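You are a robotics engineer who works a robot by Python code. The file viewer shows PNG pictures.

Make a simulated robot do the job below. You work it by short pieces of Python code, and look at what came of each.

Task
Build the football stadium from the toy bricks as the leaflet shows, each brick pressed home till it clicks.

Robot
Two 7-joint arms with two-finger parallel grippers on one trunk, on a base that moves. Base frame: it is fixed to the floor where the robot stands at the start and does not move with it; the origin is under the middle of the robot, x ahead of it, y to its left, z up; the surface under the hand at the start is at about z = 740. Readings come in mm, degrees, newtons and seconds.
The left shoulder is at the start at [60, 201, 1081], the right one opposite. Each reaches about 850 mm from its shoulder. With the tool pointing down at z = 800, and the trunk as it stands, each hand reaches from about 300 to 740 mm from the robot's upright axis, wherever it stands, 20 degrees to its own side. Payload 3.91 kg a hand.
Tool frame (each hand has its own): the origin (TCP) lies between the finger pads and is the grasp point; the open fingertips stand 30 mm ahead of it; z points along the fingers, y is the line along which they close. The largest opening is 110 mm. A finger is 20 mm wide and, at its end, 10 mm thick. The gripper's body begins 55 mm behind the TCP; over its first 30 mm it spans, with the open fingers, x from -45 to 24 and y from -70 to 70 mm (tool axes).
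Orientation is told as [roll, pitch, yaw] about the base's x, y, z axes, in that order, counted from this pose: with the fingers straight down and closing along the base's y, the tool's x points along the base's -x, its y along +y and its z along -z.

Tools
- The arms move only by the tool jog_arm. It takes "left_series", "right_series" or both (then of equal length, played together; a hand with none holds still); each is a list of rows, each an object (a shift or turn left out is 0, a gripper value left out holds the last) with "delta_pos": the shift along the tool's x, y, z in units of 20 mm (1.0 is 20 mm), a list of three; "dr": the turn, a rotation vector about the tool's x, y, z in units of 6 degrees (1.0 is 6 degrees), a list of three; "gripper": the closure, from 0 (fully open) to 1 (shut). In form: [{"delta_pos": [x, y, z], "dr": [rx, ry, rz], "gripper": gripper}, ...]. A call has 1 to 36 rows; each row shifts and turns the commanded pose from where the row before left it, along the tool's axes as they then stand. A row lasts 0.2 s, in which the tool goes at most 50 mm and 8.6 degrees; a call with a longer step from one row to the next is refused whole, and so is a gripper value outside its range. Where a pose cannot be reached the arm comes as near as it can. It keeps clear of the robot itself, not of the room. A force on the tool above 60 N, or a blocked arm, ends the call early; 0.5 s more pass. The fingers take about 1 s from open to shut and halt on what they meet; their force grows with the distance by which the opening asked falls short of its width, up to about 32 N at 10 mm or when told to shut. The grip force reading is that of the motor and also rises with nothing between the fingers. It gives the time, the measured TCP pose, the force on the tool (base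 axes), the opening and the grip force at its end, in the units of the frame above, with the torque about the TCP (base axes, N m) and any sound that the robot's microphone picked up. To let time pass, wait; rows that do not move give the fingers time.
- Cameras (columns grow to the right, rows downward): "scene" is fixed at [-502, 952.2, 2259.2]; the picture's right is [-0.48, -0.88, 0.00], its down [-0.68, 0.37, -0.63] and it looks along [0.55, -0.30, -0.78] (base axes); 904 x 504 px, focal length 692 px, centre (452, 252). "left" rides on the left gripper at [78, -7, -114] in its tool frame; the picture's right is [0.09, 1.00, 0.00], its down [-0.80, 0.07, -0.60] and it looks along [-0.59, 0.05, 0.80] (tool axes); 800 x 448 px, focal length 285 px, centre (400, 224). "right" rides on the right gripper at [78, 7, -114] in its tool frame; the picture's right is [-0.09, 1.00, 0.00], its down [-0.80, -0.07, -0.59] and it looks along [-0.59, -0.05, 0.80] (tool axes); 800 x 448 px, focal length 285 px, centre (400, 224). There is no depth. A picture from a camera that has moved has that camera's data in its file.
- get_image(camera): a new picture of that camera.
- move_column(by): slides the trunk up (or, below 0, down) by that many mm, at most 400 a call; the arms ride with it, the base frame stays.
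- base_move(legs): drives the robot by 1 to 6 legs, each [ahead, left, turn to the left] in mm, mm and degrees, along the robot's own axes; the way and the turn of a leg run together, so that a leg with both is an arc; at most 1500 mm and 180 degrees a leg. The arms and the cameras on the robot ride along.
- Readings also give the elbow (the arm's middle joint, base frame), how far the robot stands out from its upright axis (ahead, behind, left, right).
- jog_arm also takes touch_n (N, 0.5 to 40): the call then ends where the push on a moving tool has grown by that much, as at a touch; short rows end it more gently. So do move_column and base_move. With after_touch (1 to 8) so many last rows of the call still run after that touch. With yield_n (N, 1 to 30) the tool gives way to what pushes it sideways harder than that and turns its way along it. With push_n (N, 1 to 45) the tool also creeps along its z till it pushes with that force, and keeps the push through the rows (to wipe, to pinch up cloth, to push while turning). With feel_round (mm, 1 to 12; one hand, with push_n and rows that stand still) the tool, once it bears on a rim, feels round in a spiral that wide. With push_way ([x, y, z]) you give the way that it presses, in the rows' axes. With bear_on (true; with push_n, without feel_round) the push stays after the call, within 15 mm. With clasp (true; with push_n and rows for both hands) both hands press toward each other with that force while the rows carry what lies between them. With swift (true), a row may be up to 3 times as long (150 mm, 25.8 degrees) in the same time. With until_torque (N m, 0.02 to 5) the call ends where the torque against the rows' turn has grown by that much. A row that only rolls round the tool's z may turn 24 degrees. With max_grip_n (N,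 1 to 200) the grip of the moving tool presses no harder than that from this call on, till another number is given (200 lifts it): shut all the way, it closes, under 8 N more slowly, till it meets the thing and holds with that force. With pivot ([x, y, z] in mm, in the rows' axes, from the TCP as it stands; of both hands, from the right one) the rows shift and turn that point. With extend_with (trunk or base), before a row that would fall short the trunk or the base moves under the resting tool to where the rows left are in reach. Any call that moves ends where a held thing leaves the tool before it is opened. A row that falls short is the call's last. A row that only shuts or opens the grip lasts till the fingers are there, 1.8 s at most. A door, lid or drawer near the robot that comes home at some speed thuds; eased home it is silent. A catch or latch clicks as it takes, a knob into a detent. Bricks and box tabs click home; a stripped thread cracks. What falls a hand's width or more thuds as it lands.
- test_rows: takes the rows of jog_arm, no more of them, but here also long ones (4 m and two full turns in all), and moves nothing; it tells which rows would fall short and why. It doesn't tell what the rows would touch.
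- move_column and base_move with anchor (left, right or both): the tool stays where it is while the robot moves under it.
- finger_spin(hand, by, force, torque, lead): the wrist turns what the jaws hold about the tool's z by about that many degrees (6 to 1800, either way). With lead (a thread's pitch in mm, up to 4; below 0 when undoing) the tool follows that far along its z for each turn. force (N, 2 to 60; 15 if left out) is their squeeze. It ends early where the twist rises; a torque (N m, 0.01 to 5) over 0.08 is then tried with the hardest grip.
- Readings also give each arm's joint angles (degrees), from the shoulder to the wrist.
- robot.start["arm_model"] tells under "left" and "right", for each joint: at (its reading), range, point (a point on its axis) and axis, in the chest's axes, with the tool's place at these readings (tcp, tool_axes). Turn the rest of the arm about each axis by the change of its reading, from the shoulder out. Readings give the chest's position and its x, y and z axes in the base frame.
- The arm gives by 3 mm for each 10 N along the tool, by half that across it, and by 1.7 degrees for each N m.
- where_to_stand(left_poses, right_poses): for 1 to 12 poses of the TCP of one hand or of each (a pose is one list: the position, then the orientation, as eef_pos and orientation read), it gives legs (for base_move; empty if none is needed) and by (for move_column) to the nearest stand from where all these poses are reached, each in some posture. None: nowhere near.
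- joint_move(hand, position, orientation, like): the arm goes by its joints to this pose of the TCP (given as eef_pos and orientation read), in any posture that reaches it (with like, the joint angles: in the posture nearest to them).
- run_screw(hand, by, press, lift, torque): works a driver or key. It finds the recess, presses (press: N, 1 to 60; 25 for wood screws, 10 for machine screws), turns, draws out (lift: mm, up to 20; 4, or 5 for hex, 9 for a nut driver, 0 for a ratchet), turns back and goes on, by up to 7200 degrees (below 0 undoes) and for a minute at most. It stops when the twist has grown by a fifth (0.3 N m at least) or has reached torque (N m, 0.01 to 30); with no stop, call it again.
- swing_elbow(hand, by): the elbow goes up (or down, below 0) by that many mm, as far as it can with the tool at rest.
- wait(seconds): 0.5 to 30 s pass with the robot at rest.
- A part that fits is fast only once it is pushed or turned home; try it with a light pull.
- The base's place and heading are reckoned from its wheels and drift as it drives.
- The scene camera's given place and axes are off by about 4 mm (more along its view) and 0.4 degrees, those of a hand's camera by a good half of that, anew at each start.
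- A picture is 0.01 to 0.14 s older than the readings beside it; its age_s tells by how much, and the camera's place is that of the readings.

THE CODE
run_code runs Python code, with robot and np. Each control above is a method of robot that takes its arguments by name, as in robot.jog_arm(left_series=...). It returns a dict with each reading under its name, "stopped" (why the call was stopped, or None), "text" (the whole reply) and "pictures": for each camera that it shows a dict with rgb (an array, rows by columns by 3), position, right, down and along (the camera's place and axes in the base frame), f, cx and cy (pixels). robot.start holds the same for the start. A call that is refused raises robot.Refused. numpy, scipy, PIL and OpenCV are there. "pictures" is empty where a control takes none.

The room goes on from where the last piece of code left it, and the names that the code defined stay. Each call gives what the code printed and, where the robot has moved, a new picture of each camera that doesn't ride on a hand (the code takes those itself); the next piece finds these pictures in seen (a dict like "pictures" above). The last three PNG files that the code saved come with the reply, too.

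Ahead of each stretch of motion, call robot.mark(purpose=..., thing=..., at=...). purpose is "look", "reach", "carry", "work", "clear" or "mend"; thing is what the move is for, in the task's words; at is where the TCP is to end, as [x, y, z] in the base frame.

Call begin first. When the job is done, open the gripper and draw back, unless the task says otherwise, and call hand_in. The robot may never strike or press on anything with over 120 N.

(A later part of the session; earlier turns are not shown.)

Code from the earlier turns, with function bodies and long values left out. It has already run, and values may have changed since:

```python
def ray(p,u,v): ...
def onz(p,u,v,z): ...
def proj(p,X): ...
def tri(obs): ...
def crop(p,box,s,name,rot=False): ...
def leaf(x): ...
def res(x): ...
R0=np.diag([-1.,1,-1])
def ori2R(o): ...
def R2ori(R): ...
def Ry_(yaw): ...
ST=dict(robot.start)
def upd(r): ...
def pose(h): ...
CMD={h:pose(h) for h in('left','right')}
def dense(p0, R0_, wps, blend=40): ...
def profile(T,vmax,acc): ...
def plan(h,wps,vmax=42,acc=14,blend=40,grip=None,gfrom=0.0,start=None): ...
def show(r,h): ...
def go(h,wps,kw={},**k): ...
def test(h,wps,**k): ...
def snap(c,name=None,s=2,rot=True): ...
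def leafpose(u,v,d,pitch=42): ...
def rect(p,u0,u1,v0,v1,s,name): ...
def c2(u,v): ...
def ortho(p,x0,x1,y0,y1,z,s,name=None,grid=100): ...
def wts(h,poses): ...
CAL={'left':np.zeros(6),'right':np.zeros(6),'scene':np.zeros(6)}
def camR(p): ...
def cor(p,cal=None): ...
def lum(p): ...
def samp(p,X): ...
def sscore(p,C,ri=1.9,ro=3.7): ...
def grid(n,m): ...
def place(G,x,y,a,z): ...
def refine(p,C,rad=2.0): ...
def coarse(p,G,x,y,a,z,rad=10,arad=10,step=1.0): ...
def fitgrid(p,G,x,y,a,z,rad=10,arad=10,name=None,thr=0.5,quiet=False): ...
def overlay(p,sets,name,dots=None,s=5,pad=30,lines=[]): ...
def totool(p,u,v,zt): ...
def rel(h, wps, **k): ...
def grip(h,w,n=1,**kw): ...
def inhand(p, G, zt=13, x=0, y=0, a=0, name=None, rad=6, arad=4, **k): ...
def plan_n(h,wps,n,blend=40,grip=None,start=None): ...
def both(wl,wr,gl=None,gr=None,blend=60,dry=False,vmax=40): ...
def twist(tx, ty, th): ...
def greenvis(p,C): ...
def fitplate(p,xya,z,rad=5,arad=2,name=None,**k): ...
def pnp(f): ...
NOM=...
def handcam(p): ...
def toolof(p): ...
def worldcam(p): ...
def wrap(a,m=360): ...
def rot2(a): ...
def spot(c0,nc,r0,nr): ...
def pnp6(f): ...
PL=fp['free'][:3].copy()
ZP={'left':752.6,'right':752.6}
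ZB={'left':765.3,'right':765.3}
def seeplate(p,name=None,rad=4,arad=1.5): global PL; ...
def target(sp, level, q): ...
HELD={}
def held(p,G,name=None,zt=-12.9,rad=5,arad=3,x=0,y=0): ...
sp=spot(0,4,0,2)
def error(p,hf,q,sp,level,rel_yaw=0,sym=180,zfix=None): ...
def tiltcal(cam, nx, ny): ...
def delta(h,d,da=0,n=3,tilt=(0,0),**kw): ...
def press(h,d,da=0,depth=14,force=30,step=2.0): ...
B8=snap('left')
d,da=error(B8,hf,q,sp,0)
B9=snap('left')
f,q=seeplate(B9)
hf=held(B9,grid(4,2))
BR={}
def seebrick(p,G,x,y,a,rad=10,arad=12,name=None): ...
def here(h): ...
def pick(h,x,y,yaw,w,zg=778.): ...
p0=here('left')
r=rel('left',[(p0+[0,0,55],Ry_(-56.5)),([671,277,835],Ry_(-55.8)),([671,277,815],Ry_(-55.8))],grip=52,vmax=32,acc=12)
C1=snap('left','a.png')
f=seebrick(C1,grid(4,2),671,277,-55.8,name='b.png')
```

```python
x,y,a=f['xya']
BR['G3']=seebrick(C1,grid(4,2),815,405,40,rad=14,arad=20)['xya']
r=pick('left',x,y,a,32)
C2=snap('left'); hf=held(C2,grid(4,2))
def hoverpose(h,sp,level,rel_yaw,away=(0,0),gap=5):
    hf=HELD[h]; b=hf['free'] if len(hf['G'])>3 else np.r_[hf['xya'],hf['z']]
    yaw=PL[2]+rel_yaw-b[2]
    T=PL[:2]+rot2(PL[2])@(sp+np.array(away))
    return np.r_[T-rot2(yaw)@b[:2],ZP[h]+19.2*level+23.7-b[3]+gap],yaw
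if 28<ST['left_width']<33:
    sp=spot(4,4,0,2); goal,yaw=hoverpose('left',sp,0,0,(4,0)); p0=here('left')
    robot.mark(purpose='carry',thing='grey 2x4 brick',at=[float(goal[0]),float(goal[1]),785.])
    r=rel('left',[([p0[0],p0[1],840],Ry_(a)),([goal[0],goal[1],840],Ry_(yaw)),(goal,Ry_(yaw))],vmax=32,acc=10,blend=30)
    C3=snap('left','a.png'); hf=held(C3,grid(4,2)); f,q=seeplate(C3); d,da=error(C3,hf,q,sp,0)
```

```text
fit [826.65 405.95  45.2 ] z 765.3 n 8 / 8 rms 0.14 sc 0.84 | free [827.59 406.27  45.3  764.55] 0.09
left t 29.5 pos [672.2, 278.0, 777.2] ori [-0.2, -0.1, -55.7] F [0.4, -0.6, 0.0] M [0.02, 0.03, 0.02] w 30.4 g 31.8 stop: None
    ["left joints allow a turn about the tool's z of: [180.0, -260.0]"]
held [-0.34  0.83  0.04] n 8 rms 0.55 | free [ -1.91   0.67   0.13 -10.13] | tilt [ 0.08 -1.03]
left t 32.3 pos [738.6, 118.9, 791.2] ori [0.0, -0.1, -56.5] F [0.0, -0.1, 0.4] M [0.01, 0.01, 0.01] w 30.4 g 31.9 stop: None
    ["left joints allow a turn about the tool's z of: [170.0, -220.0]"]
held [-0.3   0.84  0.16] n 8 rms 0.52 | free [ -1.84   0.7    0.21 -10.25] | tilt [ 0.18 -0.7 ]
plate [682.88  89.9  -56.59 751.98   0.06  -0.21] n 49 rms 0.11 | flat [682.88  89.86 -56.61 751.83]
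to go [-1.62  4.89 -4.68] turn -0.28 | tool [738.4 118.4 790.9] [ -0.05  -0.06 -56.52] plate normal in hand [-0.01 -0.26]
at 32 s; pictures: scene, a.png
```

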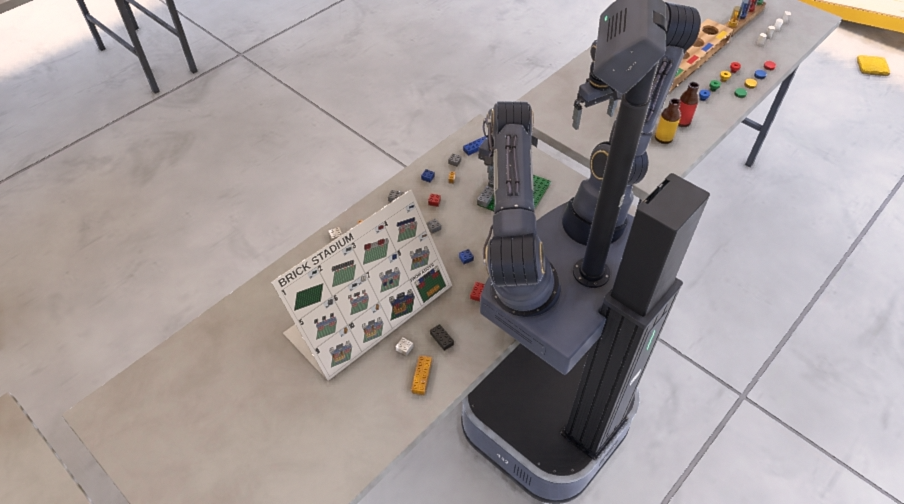

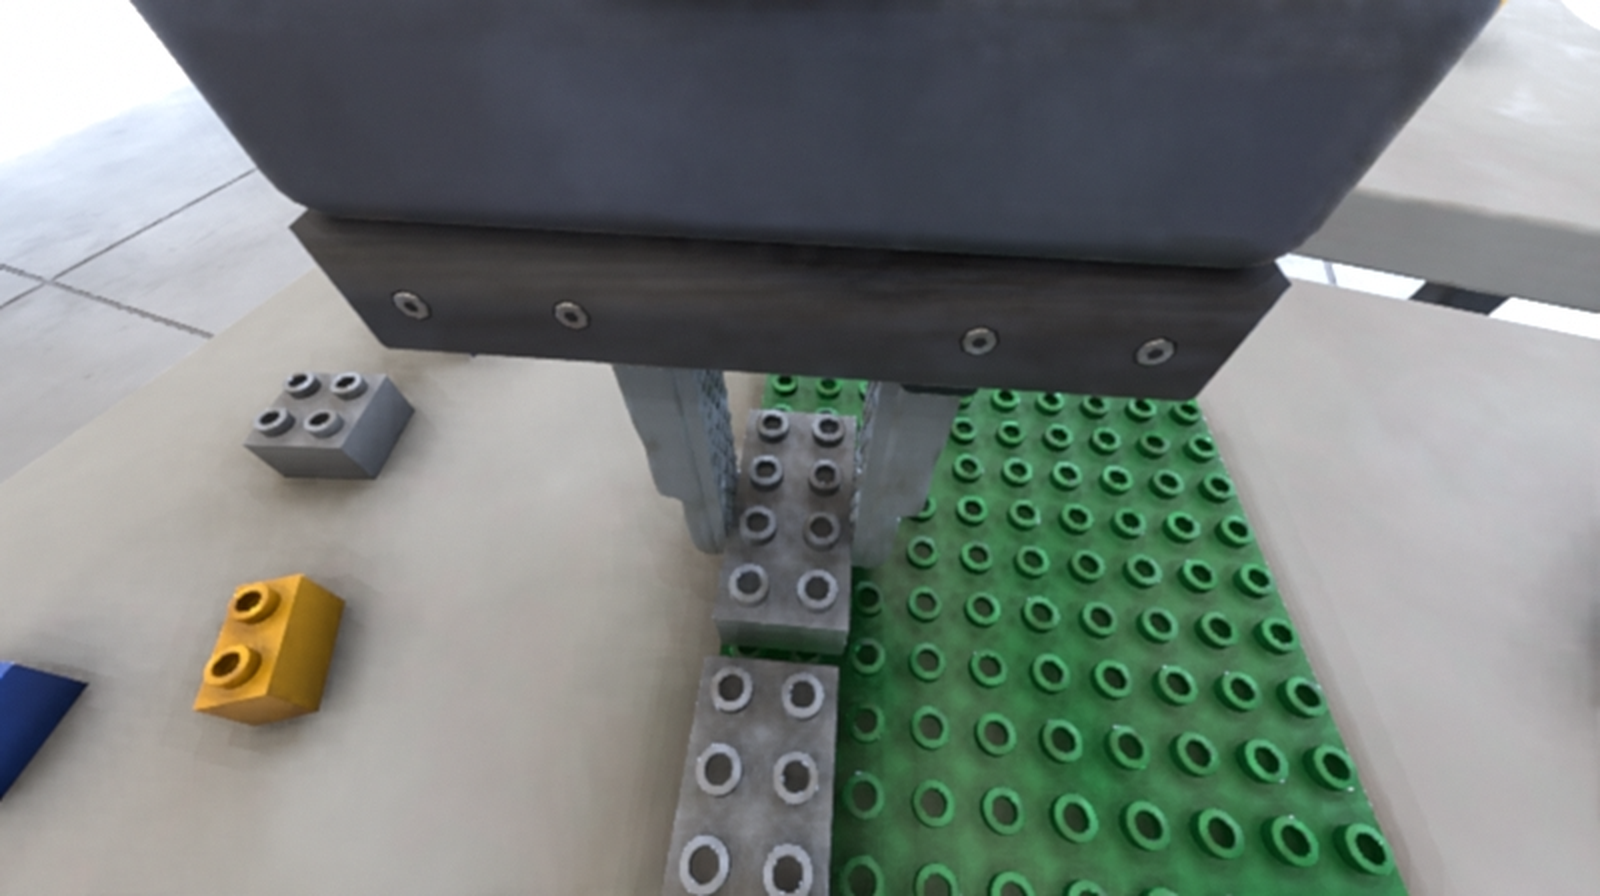

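```python
def look(h,G,sp,level,rel_yaw=0,name=None,sym=180):
    p=snap(h); b=HELD[h]['free'] if len(HELD[h]['G'])>3 else np.r_[HELD[h]['xya'],HELD[h]['z']]
    hf=held(p,G,zt=b[3],x=b[0],y=b[1]); f,q=seeplate(p)
    d,da=error(p,hf,q,sp,level,rel_yaw,sym,zfix=None if len(hf['G'])>3 else b[3])
    if name: crop(p,(250,30,550,260),4,name,True)
    return d,da
r=delta('left',d+[0,0,2.0],da)
d,da=look('left',grid(4,2),sp,0)
if np.hypot(*d[:2])<0.9:
    robot.mark(purpose='work',thing='grey 2x4 brick',at=[737.,123.,782.])
    r=press('left',d*0.7,0,depth=-d[2]+14,force=30)
    d,da=look('left',grid(4,2),sp,0,name='a.png')
```

```text
left t 33.3 pos [735.8, 124.9, 789.2] ori [0.0, 0.0, -56.5] F [-0.3, 0.1, -0.2] M [0.03, 0.0, -0.01] w 30.4 g 31.8 stop: None
    ["left joints allow a turn about the tool's z of: [170.0, -220.0]"]
held [-1.85  0.74  0.2 ] n 8 rms 0.17 | free [ -1.84   0.74   0.2  -10.27] | tilt [ 0.37 -0.8 ]
plate [682.55  90.54 -56.59 753.05   0.03  -0.12] n 51 rms 0.14 | flat [682.56  90.53 -56.6  752.99]
to go [ 0.83  0.11 -2.02] turn -0.26 | tool [735.6 123.8 789.2] [ -0.1    0.01 -56.52] plate normal in hand [-0.06 -0.21]
left t 35.9 pos [737.1, 123.8, 787.8] ori [0.0, 0.1, -56.5] F [0.9, -1.1, 2.5] M [-0.05, 0.0, 0.02] w 30.4 g 31.6 stop: stopped in row 10 (left hand): the force on the tool changed by as much as was asked; the commanded pose now lies on the row's line, as far along as the tool got
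    ["left joints allow a turn about the tool's z of: [170.0, -220.0]", "stopped in row 10 (left hand): the force on the tool changed by as much as was asked; the commanded pose now lies on the row's line, as far along as the tool got"]
held [-1.79  0.73  0.19] n 8 rms 0.15 | free [ -1.74   0.74   0.19 -10.37] | tilt [ 0.04 -0.4 ]
plate [681.52  90.25 -56.56 752.68  -0.01  -0.25] n 51 rms 0.14 | flat [681.54  90.24 -56.6  752.61]
to go [-1.97  1.17 -0.17] turn -0.27 | tool [737.3 122.5 787.1] [ -0.06   0.08 -56.47] plate normal in hand [-0.23 -0.26]
at 36 s; pictures: scene, a.png
```

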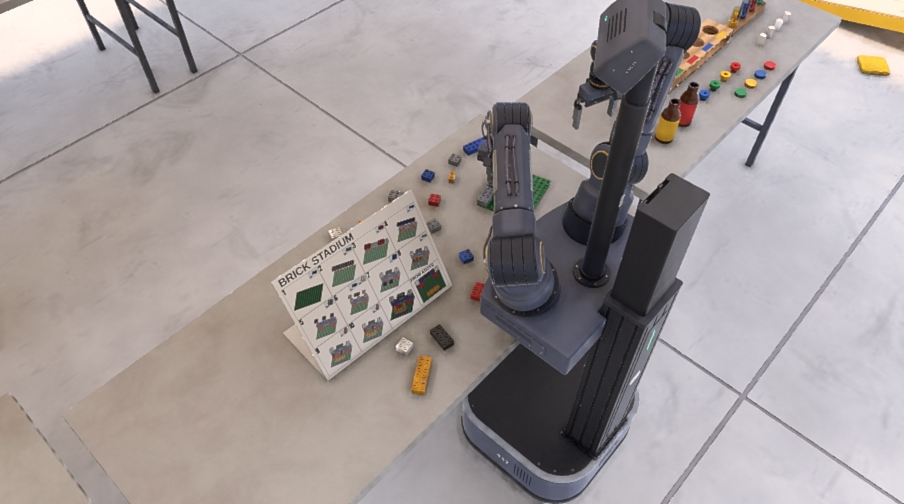

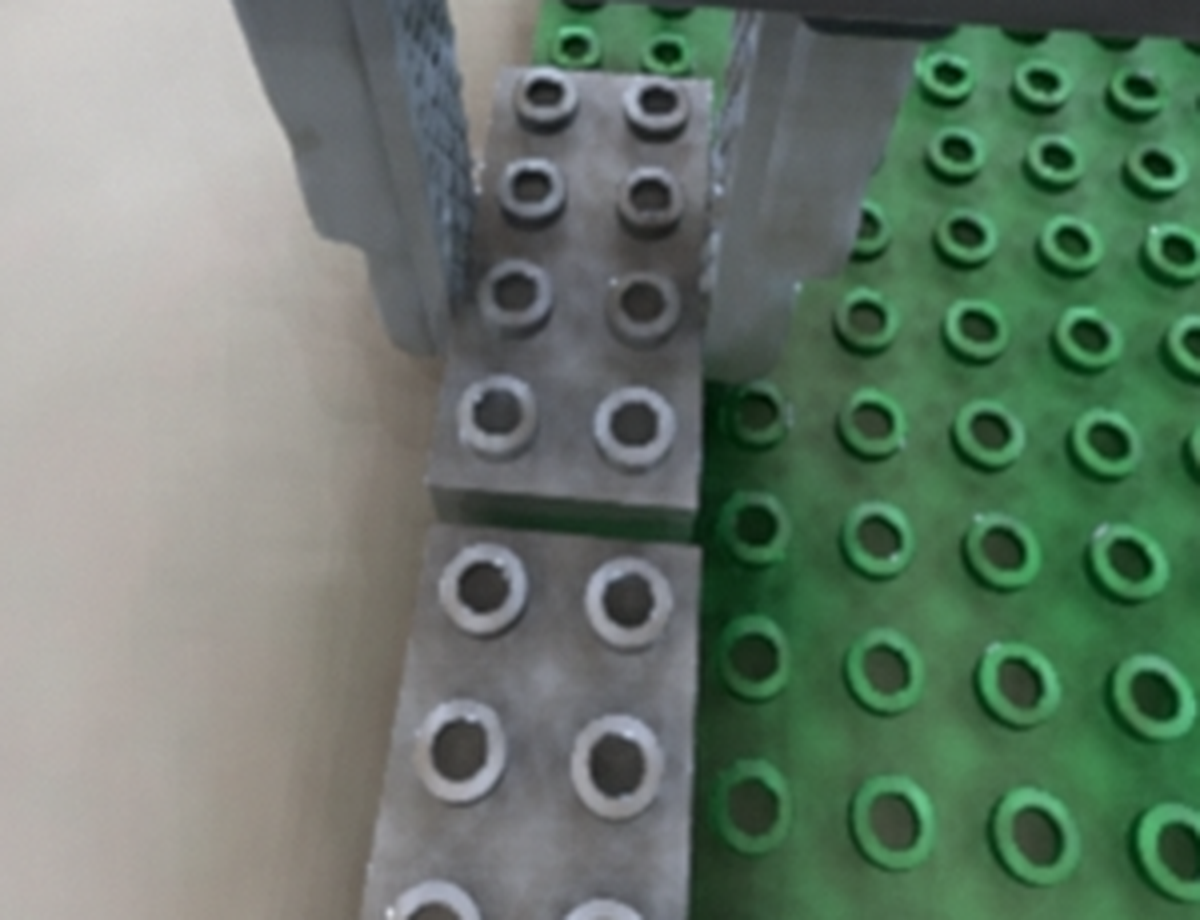

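```python
robot.mark(purpose='mend',thing='grey 2x4 brick',at=[735.5,124.,782.])
p,Rm=pose('left')
rows=[{'delta_pos':[0,0,-1.5/20]},{'delta_pos':[float(x) for x in Rm.T@np.array([d[0],d[1],0])*0.85/20],'dr':[0,0,float(-da/6)]}]
r=upd(robot.jog_arm(left_series=rows)); show(r,'left')
d,da=look('left',grid(4,2),sp,0)
```

```text
left t 36.7 pos [735.5, 126.1, 788.3] ori [-0.2, 0.3, -57.1] F [0.6, 0.1, 0.2] M [0.0, -0.01, 0.0] w 30.4 g 31.6 stop: None
    ["left joints allow a turn about the tool's z of: [170.0, -220.0]"]
held [-1.73  0.74  0.17] n 8 rms 0.15 | free [ -1.73   0.74   0.17 -10.38] | tilt [ 0.09 -0.37]
plate [682.05  90.97 -56.4  753.15  -0.05  -0.15] n 52 rms 0.14 | flat [682.06  90.98 -56.42 753.13]
to go [ 0.05 -0.97 -0.34] turn 0.49 | tool [735.8 125.4 787.7] [ -0.2    0.27 -57.05] plate normal in hand [-0.39 -0.3 ]
at 37 s; pictures: scene
```

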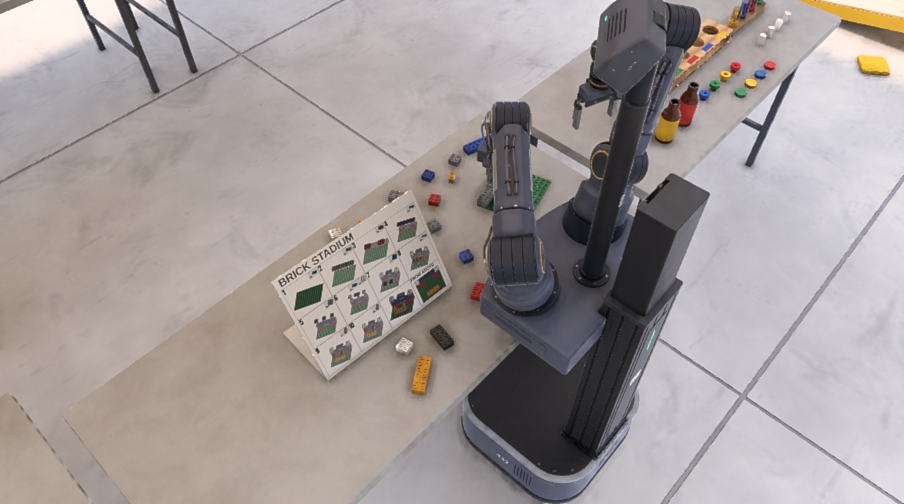

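```python
def feel(h,force=30,rad=2.5,n=4):
    r=upd(robot.jog_arm(**{h+'_series':[{'delta_pos':[0,0,0]}]*n},push_n=force,feel_round=rad)); show(r,h); return r
robot.mark(purpose='work',thing='grey 2x4 brick',at=[735.5,124.5,782.])
r=feel('left')
d,da=look('left',grid(4,2),sp,0,name='a.png')
```

```text
left t 53.6 pos [736.3, 126.6, 786.3] ori [0.0, -0.1, -57.4] F [-0.3, 2.7, 6.0] M [0.04, -0.02, 0.0] w 30.4 g 31.8 stop: None
    ["left joints allow a turn about the tool's z of: [170.0, -220.0]", 'the left tool went since the first touch: [2.0, 0.4, -0.5]']
held [-1.72  0.72  0.17] n 8 rms 0.12 | free [ -1.69   0.72   0.17 -10.43] | tilt [-0.17 -0.45]
plate [682.94  91.58 -57.2  752.83   0.    -0.1 ] n 51 rms 0.13 | flat [682.94  91.57 -57.21 752.79]
to go [ 0.28 -0.47  1.15] turn 0.04 | tool [736.7 124.9 785.9] [ -0.01  -0.06 -57.41] plate normal in hand [ 0.01 -0.1 ]
at 54 s; pictures: scene, a.png
```

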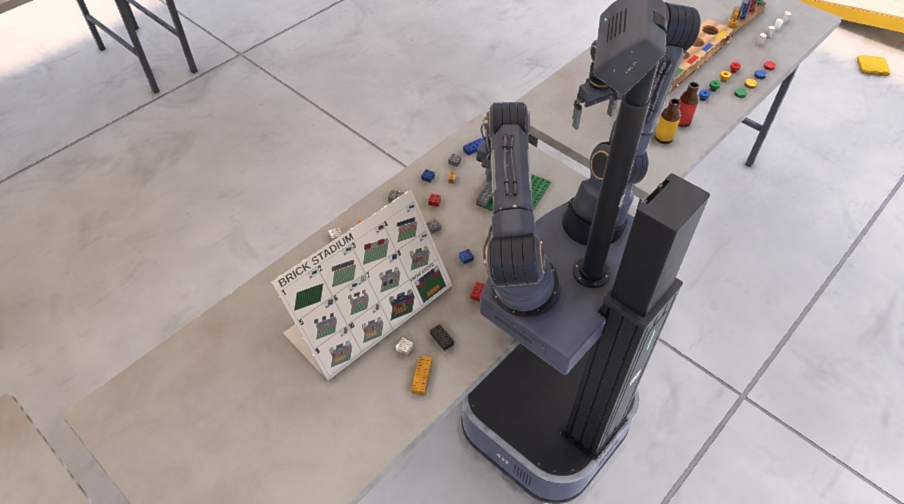

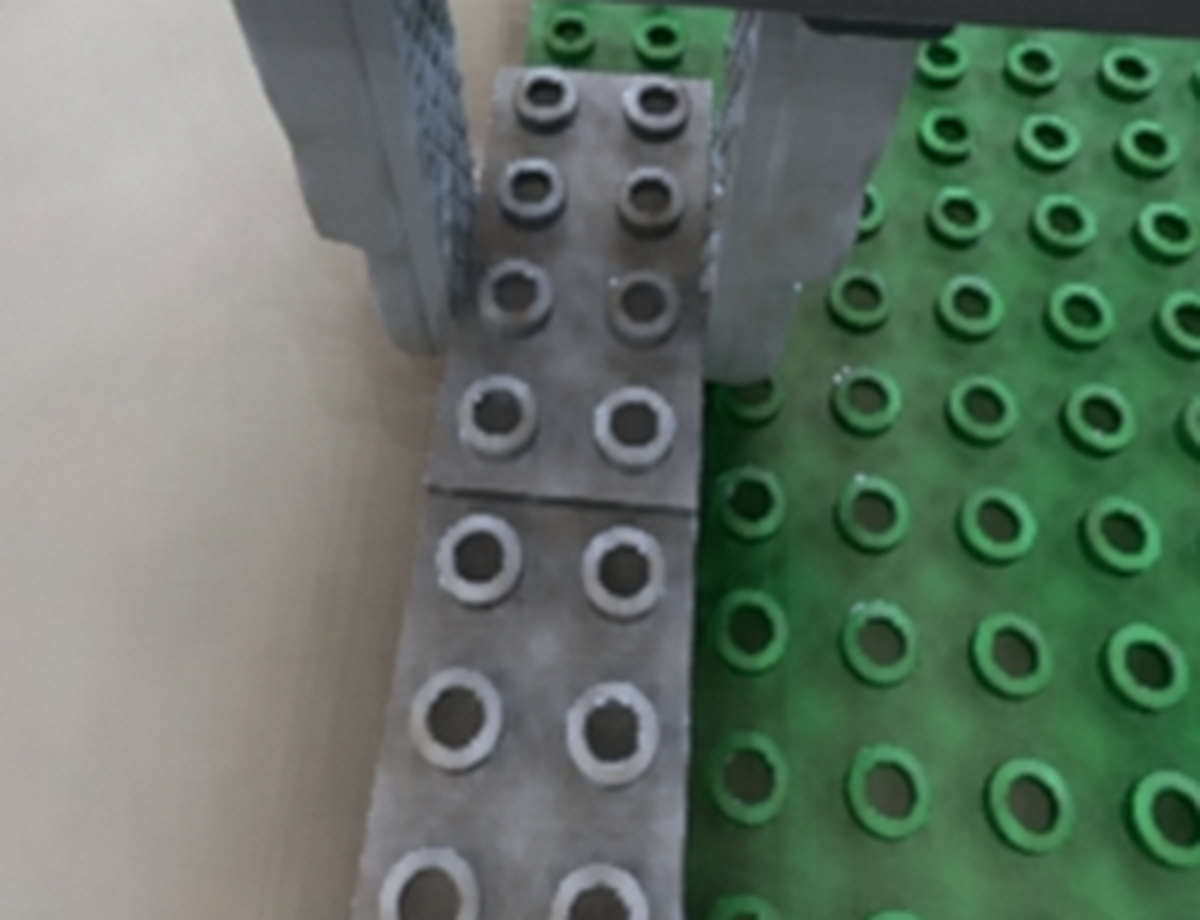

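```python
def push(h,depth,force=35,step=2.5):
    p,Rm=pose(h); n=int(np.ceil(depth/step))
    rows=[{'delta_pos':[float(x) for x in Rm.T@np.array([0,0,-depth/n])/20]}]*n
    r=upd(robot.jog_arm(**{h+'_series':rows},touch_n=force)); show(r,h); return r
r=push('left',10,30)
d,da=look('left',grid(4,2),sp,0,name='a.png')
```

```text
left t 54.7 pos [736.4, 127.6, 783.1] ori [0.0, 0.2, -57.2] F [-4.0, 4.8, 21.5] M [0.09, 0.1, -0.19] w 30.9 g 31.8 stop: None
    ["left joints allow a turn about the tool's z of: [170.0, -220.0]", 'heard: click']
held [-1.66  0.75  0.2 ] n 8 rms 0.12 | free [ -1.63   0.75   0.2  -10.5 ] | tilt [-0.08 -0.27]
plate [682.59  93.34 -57.2  752.66   0.09  -0.11] n 49 rms 0.13 | flat [682.58  93.31 -57.2  752.54]
to go [ 0.18 -0.36  4.31] turn -0.21 | tool [736.5 126.5 782.7] [ -0.     0.21 -57.18] plate normal in hand [-0.19 -0.15]
at 55 s; pictures: scene, a.png
```

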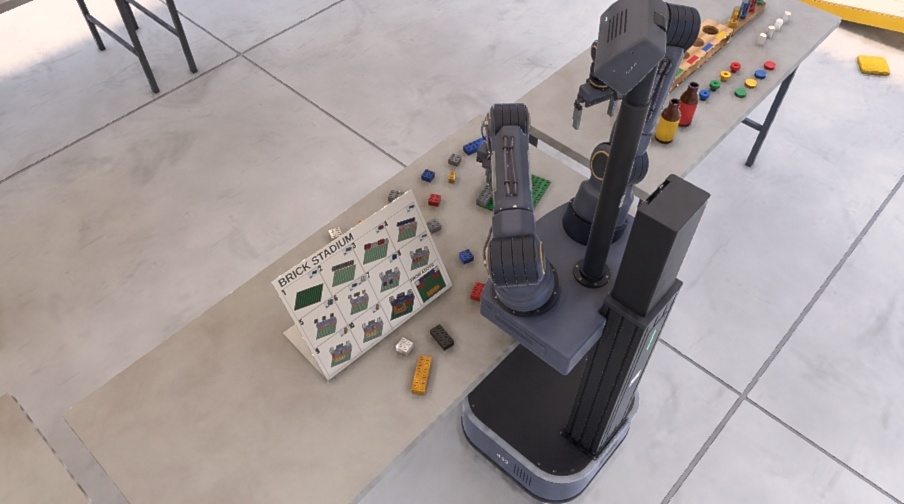

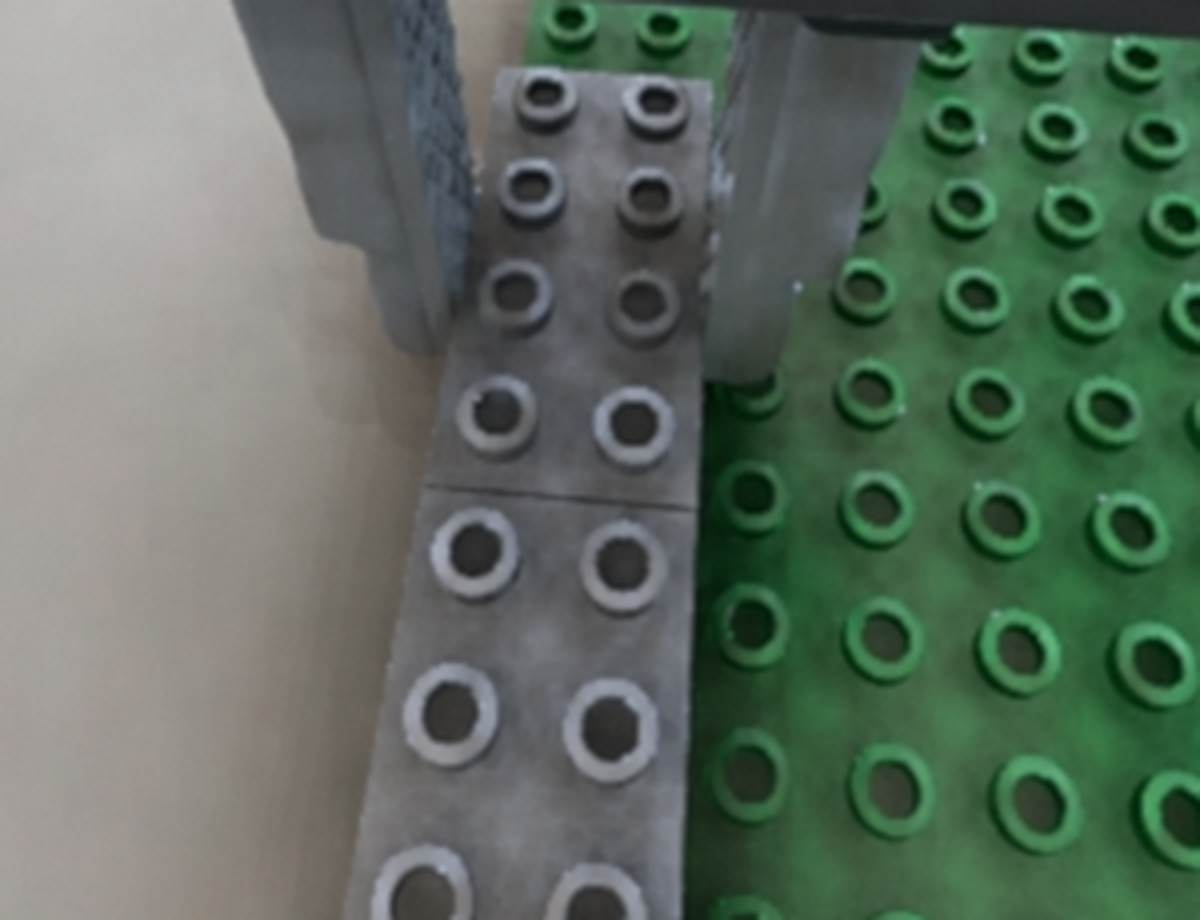

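```python
def release(h,w):
    F=ST[h+'_contact_force'][2]; up=float(np.clip(F/2.1,0,20))
    r=upd(robot.jog_arm(**{h+'_series':[{'delta_pos':[0,0,-up/20]},{'gripper':float(1-w/110)}]})); show(r,h); return r
robot.mark(purpose='clear',thing='grey 2x4 brick',at=[736.,127.,840.])
r=release('left',50)
x,y,a=BR['G3']; yaw=a-180; p0=here('left')
wps=[(p0+[0,0,62],Ry_(-57)),([x,y,845],Ry_(yaw)),([x,y,815],Ry_(yaw))]
CMD['left']=pose('left'); test('left',wps)
```

```text
left t 55.5 pos [736.7, 125.7, 784.3] ori [0.0, 0.2, -57.2] F [-0.1, 0.2, 0.1] M [0.01, -0.01, 0.0] w 50.5 g 0.2 stop: None
    ["left joints allow a turn about the tool's z of: [170.0, -220.0]"]
15 every row is in reach
at 56 s; pictures: scene
```

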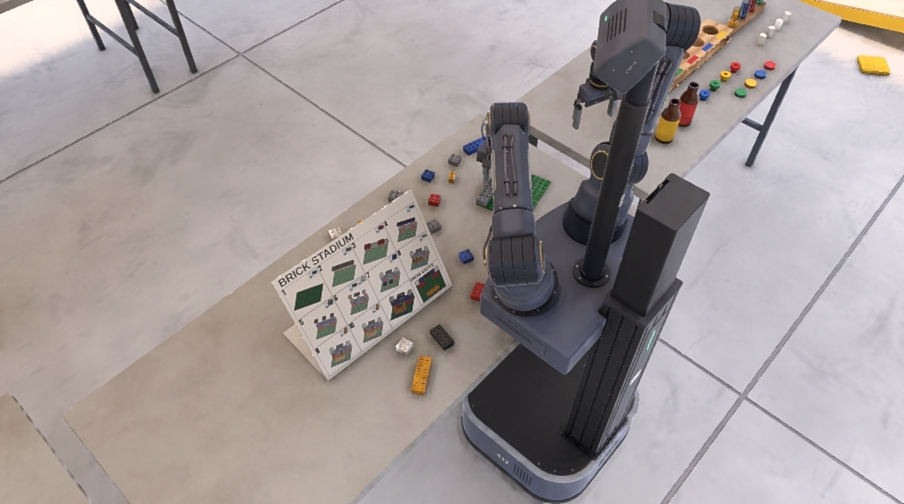

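```python
robot.mark(purpose='reach',thing='grey 2x4 brick',at=[float(x),float(y),779.])
r=rel('left',wps,grip=52,blend=30); print(ST['left_elbow'],ST['left_joint angles'],ST['chest position'])
C1=snap('left','a.png'); f=seebrick(C1,grid(4,2),x,y,yaw,name='b.png')
```

```text
left t 58.9 pos [825.0, 405.1, 812.8] ori [-0.2, -0.2, -134.5] F [0.1, 0.4, 0.7] M [-0.01, 0.0, -0.02] w 52.4 g 0.1 stop: None
    ["left joints allow a turn about the tool's z of: [50.0, -330.0]"]
[561.8, 451.1, 1181.7] [-13.5, 76.4, 2.3, 52.9, -25.4, 58.7, -124.6] [257.4, 181.1, 1080.8]
fit [ 829.06  405.   -134.67] z 765.3 n 8 / 8 rms 0.1 sc 0.84 | free [ 829.02  404.95 -134.67  765.15] 0.1
at 59 s; pictures: scene, a.png, b.png
```

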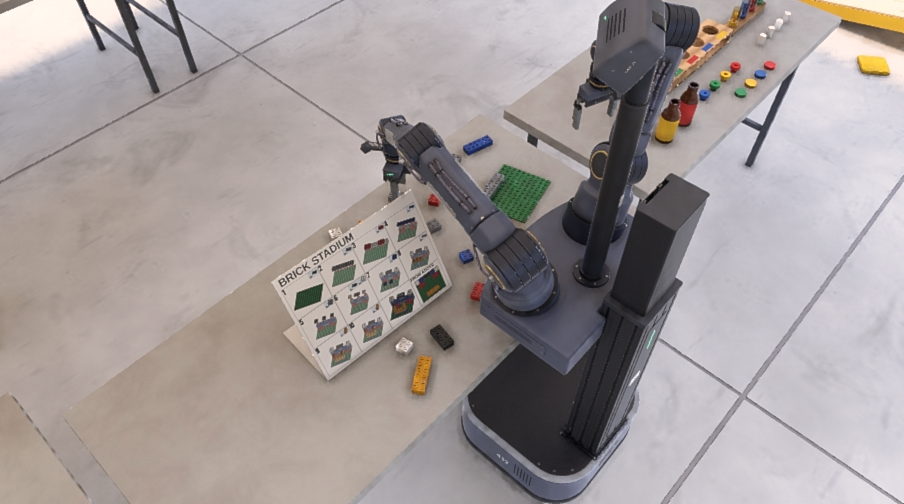

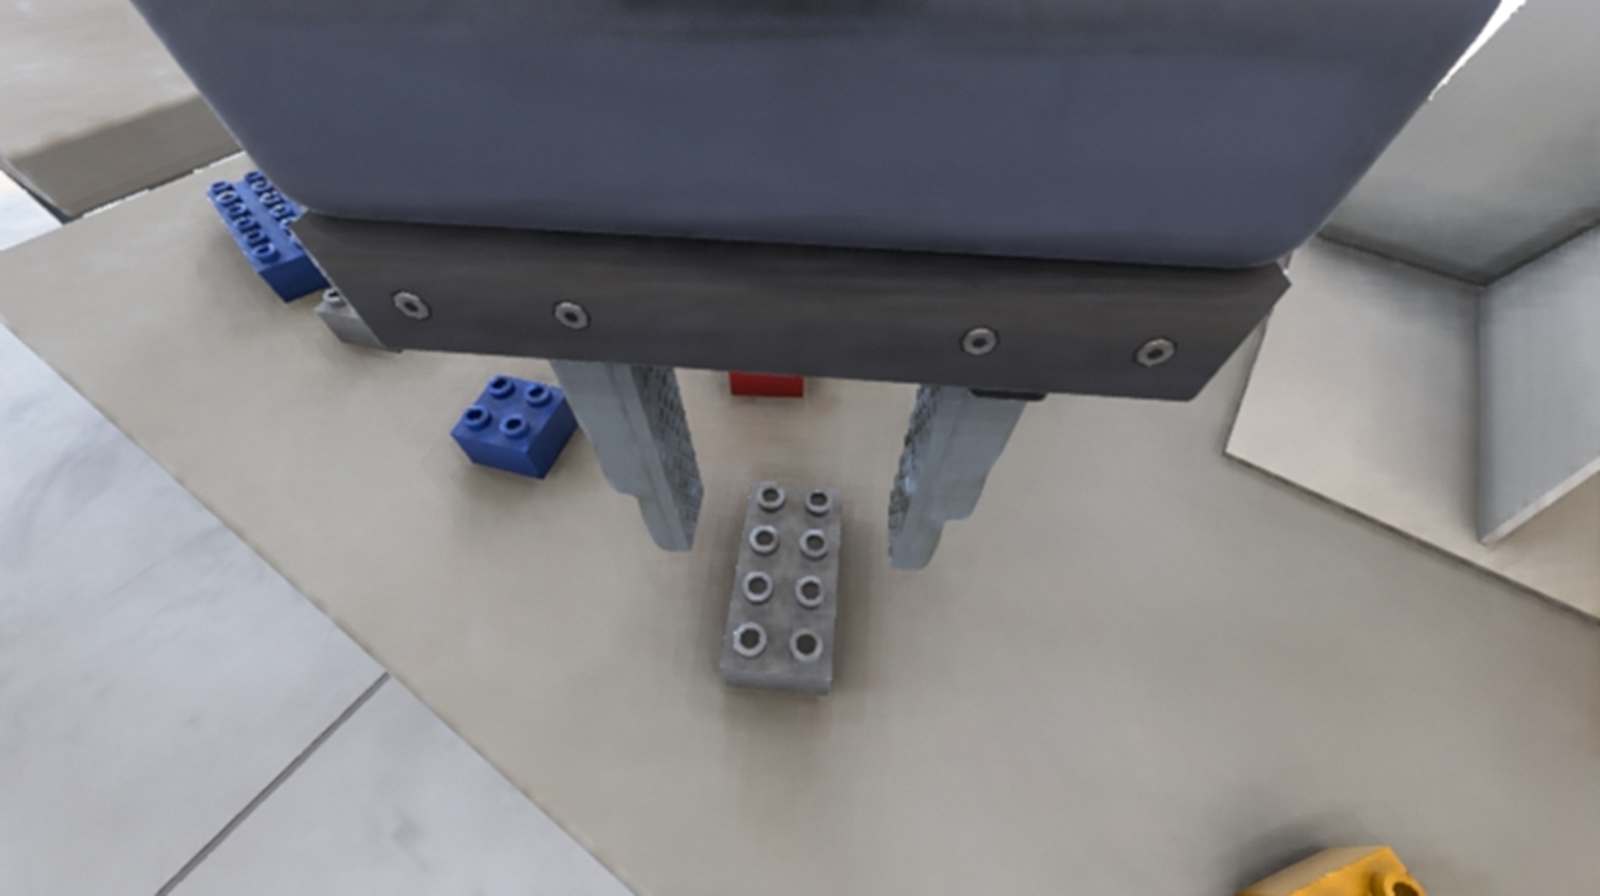

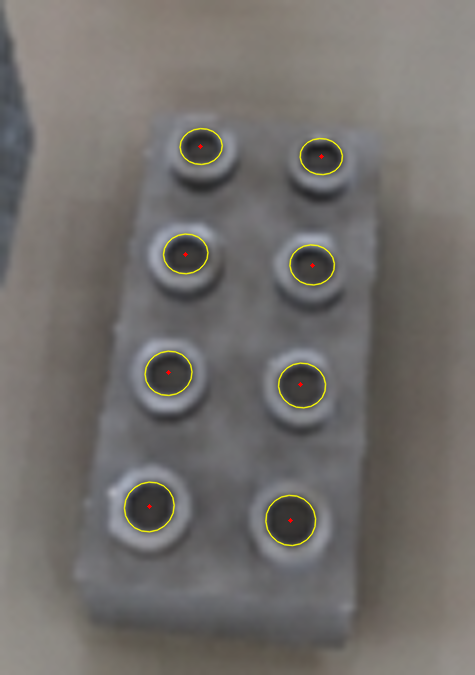

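```python
def shiftcal(cam,dH):
    t,M=NOM[cam]; CAL[cam][:3]+=(R0@M).T@np.array(dH,float)
shiftcal('left',[0,-0.73,0])
def pick(h,p,G,xya,zt=-12.3,dxh=0):
    f=seebrick(p,G,*xya,rad=3,arad=3); tp,tR=toolof(p)
    x,y,a,z=f['free'] if len(f['G'])>3 and abs(f['free'][3]-f['z'])<2.5 else [*f['xya'],f['z']]
    zg=z-zt; x,y=np.array([x,y])-rot2(a)@[dxh,0]
    rows,_=plan(h,[([x,y,zg+min(16,(tp[2]-zg)*0.5)],Ry_(a)),([x,y,zg],Ry_(a))],vmax=16,acc=8,blend=12,start=(tp,tR))
    rows.append({'gripper':1.0})
    r=upd(robot.jog_arm(**{h+'_series':rows})); show(r,h)
    q=snap(h); return held(q,G,zt=zt,x=dxh)
def carry(h,sp,level,rel_yaw,away=(0,0),gap=5,zc=840,via=[],dry=False):
    goal,yaw=hoverpose(h,sp,level,rel_yaw,away,gap); p0,Rm=pose(h); zc=max(zc,goal[2]+28)
    wps=[([p0[0],p0[1],min(zc,p0[2]+70)],Rm)]+via+[([goal[0],goal[1],zc],Ry_(yaw)),(goal,Ry_(yaw))]
    CMD[h]=pose(h); rows,_=plan(h,wps,vmax=38,acc=10,blend=30); t=robot.test_rows(**{h+'_series':rows[:36]})['text']
    if dry or 'every row is in reach' not in t: print(t); return None
    return rel(h,wps,vmax=38,acc=10,blend=30)
hf=pick('left',C1,grid(4,2),f['xya'])
if 28<ST['left_width']<33:
    sp=spot(8,4,0,2)
    robot.mark(purpose='carry',thing='grey 2x4 brick',at=[771.,72.,784.])
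    r=carry('left',sp,0,0,(4,0),gap=6); print(ST['left_joint angles'])
    d,da=look('left',grid(4,2),sp,0,name='a.png')
```

```text
fit [ 828.53  405.51 -134.68] z 765.3 n 8 / 8 rms 0.11 sc 0.84 | free [ 828.48  405.44 -134.68  765.11] 0.11
left t 61.1 pos [827.7, 408.0, 777.8] ori [0.4, 0.2, -135.0] F [0.5, -0.4, 0.5] M [-0.01, 0.05, 0.03] w 30.5 g 31.8 stop: None
    ["left joints allow a turn about the tool's z of: [50.0, -330.0]"]
held [1.61 0.03 0.21] n 8 rms 0.2 | free [  1.22  -0.01   0.21 -11.63] | tilt [ 0.06 -0.96]
left t 65.1 pos [774.9, 68.8, 792.7] ori [0.0, 0.0, -57.4] F [0.2, 0.6, -0.8] M [0.0, 0.0, 0.0] w 30.5 g 31.5 stop: None
    ["left joints allow a turn about the tool's z of: [150.0, -210.0]"]
[-49.4, 96.9, -8.9, 33.5, -4.4, 64.8, -24.7]
held [1.17 0.03 0.09] n 8 rms 0.18 | free [  1.01   0.02   0.09 -11.36] | tilt [ 0.36 -0.87]
plate [682.41  92.03 -57.32 752.8    0.05  -0.26] n 42 rms 0.14 | flat [682.42  91.98 -57.35 752.65]
to go [-4.08  5.36 -4.21] turn -0.05 | tool [774.4  68.2 792.5] [ -0.03  -0.01 -57.36] plate normal in hand [-0.09 -0.27]
at 65 s; pictures: scene, a.png
```

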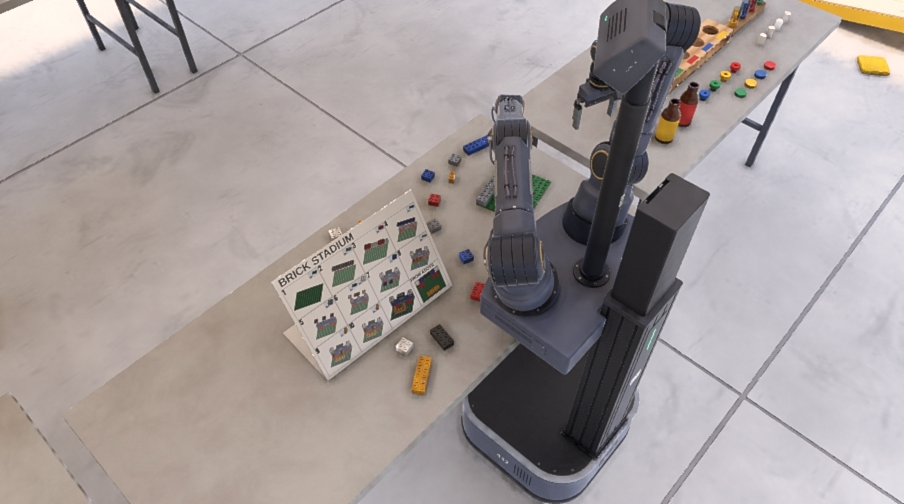

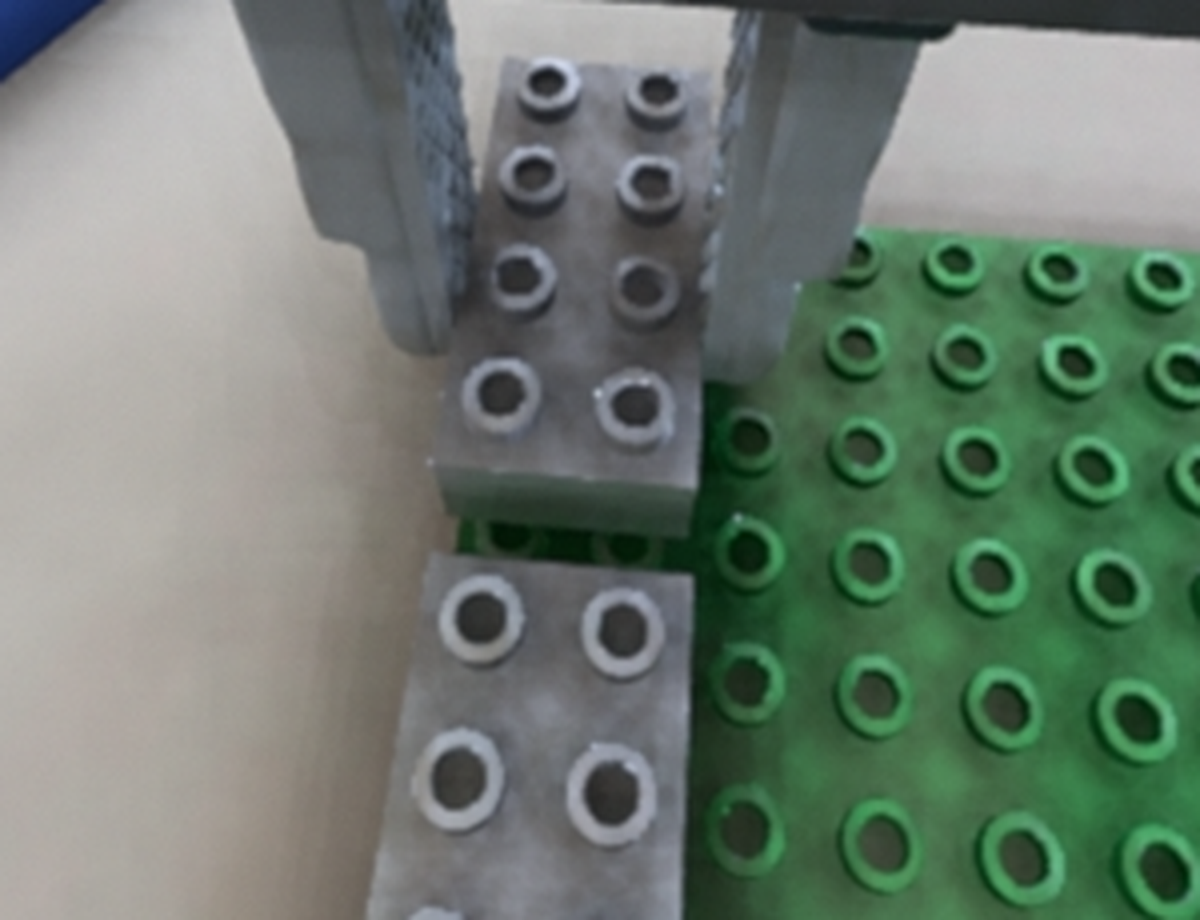

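```python
def unbias(h,d):
    yaw=R2ori(pose(h)[1])[2]; d=d.copy(); d[:2]-=rot2(yaw)@BIAS[h]; return d
BIAS={'left':np.array([0.3,-0.05]),'right':np.array([0.3,0.])}
d=unbias('left',d)
r=delta('left',d+[0,0,1.5],da)
d,da=look('left',grid(4,2),sp,0); d=unbias('left',d); print(d)
```

```text
left t 66.0 pos [770.1, 75.4, 791.1] ori [0.0, 0.0, -57.4] F [0.1, 0.0, -0.9] M [0.02, 0.0, 0.01] w 30.5 g 32.2 stop: None
    ["left joints allow a turn about the tool's z of: [160.0, -210.0]"]
held [1.03 0.02 0.16] n 8 rms 0.17 | free [  1.08   0.03   0.16 -11.43] | tilt [ 0.2  -0.77]
plate [682.42  91.43 -57.2  752.67   0.05  -0.18] n 40 rms 0.14 | flat [682.42  91.38 -57.21 752.54]
to go [-0.16 -1.1  -2.9 ] turn 0.03 | tool [770.5  74.3 791. ] [ -0.06   0.02 -57.4 ] plate normal in hand [-0.07 -0.25]
[-0.28072731 -0.81562297 -2.90082381]
at 66 s; pictures: scene
```

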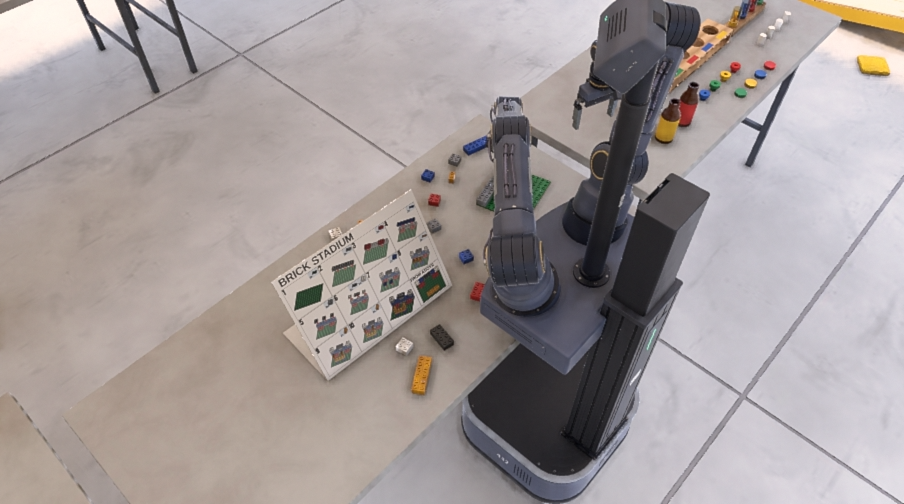

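```python
robot.mark(purpose='work',thing='grey 2x4 brick',at=[770.,74.,783.5])
r=delta('left',[d[0]*0.4,d[1]*0.4,d[2]-3.0],0)
d,da=look('left',grid(4,2),sp,0); d=unbias('left',d); print(d)
if np.hypot(*d[:2])<0.75:
    r=push('left',-d[2]+4.3+9-ST['left_contact_force'][2]/2.1,30)
    d,da=look('left',grid(4,2),sp,0,name='a.png')
```

```text
left t 66.7 pos [769.7, 74.9, 787.3] ori [0.0, -0.1, -57.4] F [1.4, 0.2, 3.9] M [0.03, -0.03, 0.07] w 30.5 g 32.1 stop: None
    ["left joints allow a turn about the tool's z of: [160.0, -210.0]"]
held [1.09 0.03 0.15] n 8 rms 0.17 | free [  1.02   0.03   0.15 -11.31] | tilt [ 0.34 -0.6 ]
plate [682.45  92.34 -57.19 752.68   0.02  -0.14] n 38 rms 0.13 | flat [682.45  92.31 -57.2  752.6 ]
to go [ 0.29 -0.57  0.66] turn -0.03 | tool [770.   74.7 787.2] [ -0.03  -0.08 -57.31] plate normal in hand [ 0.02 -0.15]
[ 0.16911205 -0.28848768  0.65934927]
left t 67.9 pos [771.3, 75.2, 786.1] ori [-0.1, -0.1, -57.4] F [-5.1, 2.3, 23.0] M [0.06, 0.18, 0.01] w 30.5 g 31.5 stop: None
    ["left joints allow a turn about the tool's z of: [160.0, -210.0]"]
held [1.02 0.01 0.16] n 8 rms 0.17 | free [  1.01   0.01   0.16 -11.31] | tilt [ 0.08 -0.48]
plate [683.93  91.92 -57.19 752.25  -0.05  -0.21] n 41 rms 0.15 | flat [683.95  91.9  -57.22 752.25]
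to go [ 0.22 -0.51  1.39] turn -0.02 | tool [771.6  74.2 786.2] [ -0.1   -0.1  -57.33] plate normal in hand [-0.06 -0.25]
at 68 s; pictures: scene, a.png
```

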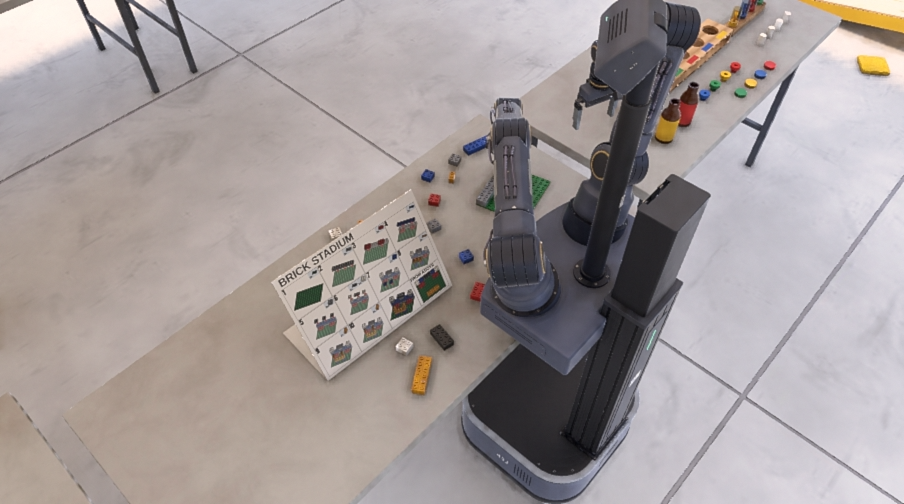

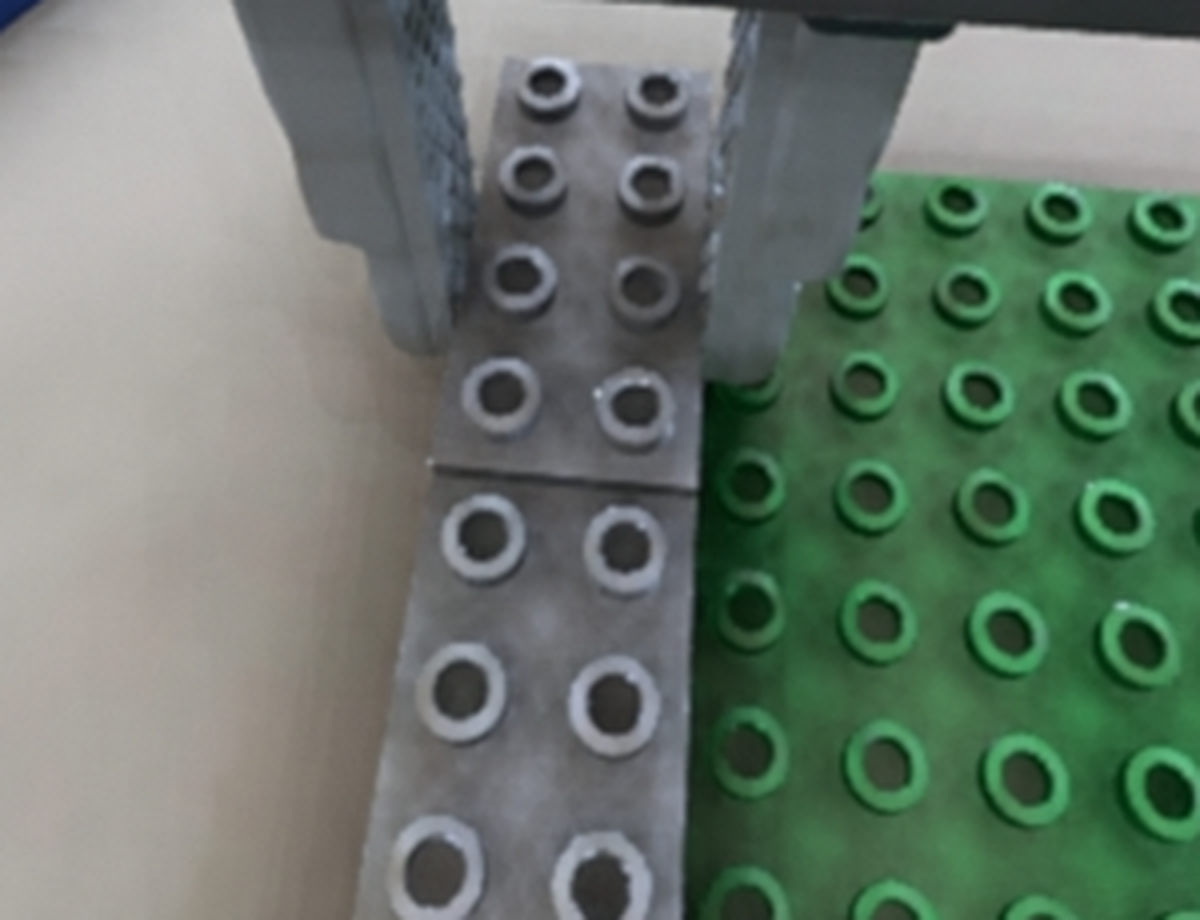

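```python
r=push('left',5,20)
d,da=look('left',grid(4,2),sp,0,name='a.png')
```

```text
left t 68.7 pos [770.4, 75.1, 783.7] ori [-0.1, -0.1, -57.4] F [-6.8, 4.0, 29.7] M [0.06, 0.29, 0.07] w 30.5 g 31.7 stop: None
    ["left joints allow a turn about the tool's z of: [160.0, -210.0]", 'heard: click']
held [1.05 0.02 0.05] n 8 rms 0.11 | free [  1.12   0.03   0.05 -11.43] | tilt [ 0.11 -0.15]
plate [683.64  92.37 -57.22 752.87   0.05  -0.11] n 38 rms 0.16 | flat [683.63  92.34 -57.23 752.77]
to go [ 0.18 -0.37  4.25] turn 0.08 | tool [771.3  74.6 783.9] [ -0.08  -0.06 -57.36] plate normal in hand [ 0.04 -0.2 ]
at 69 s; pictures: scene, a.png
```

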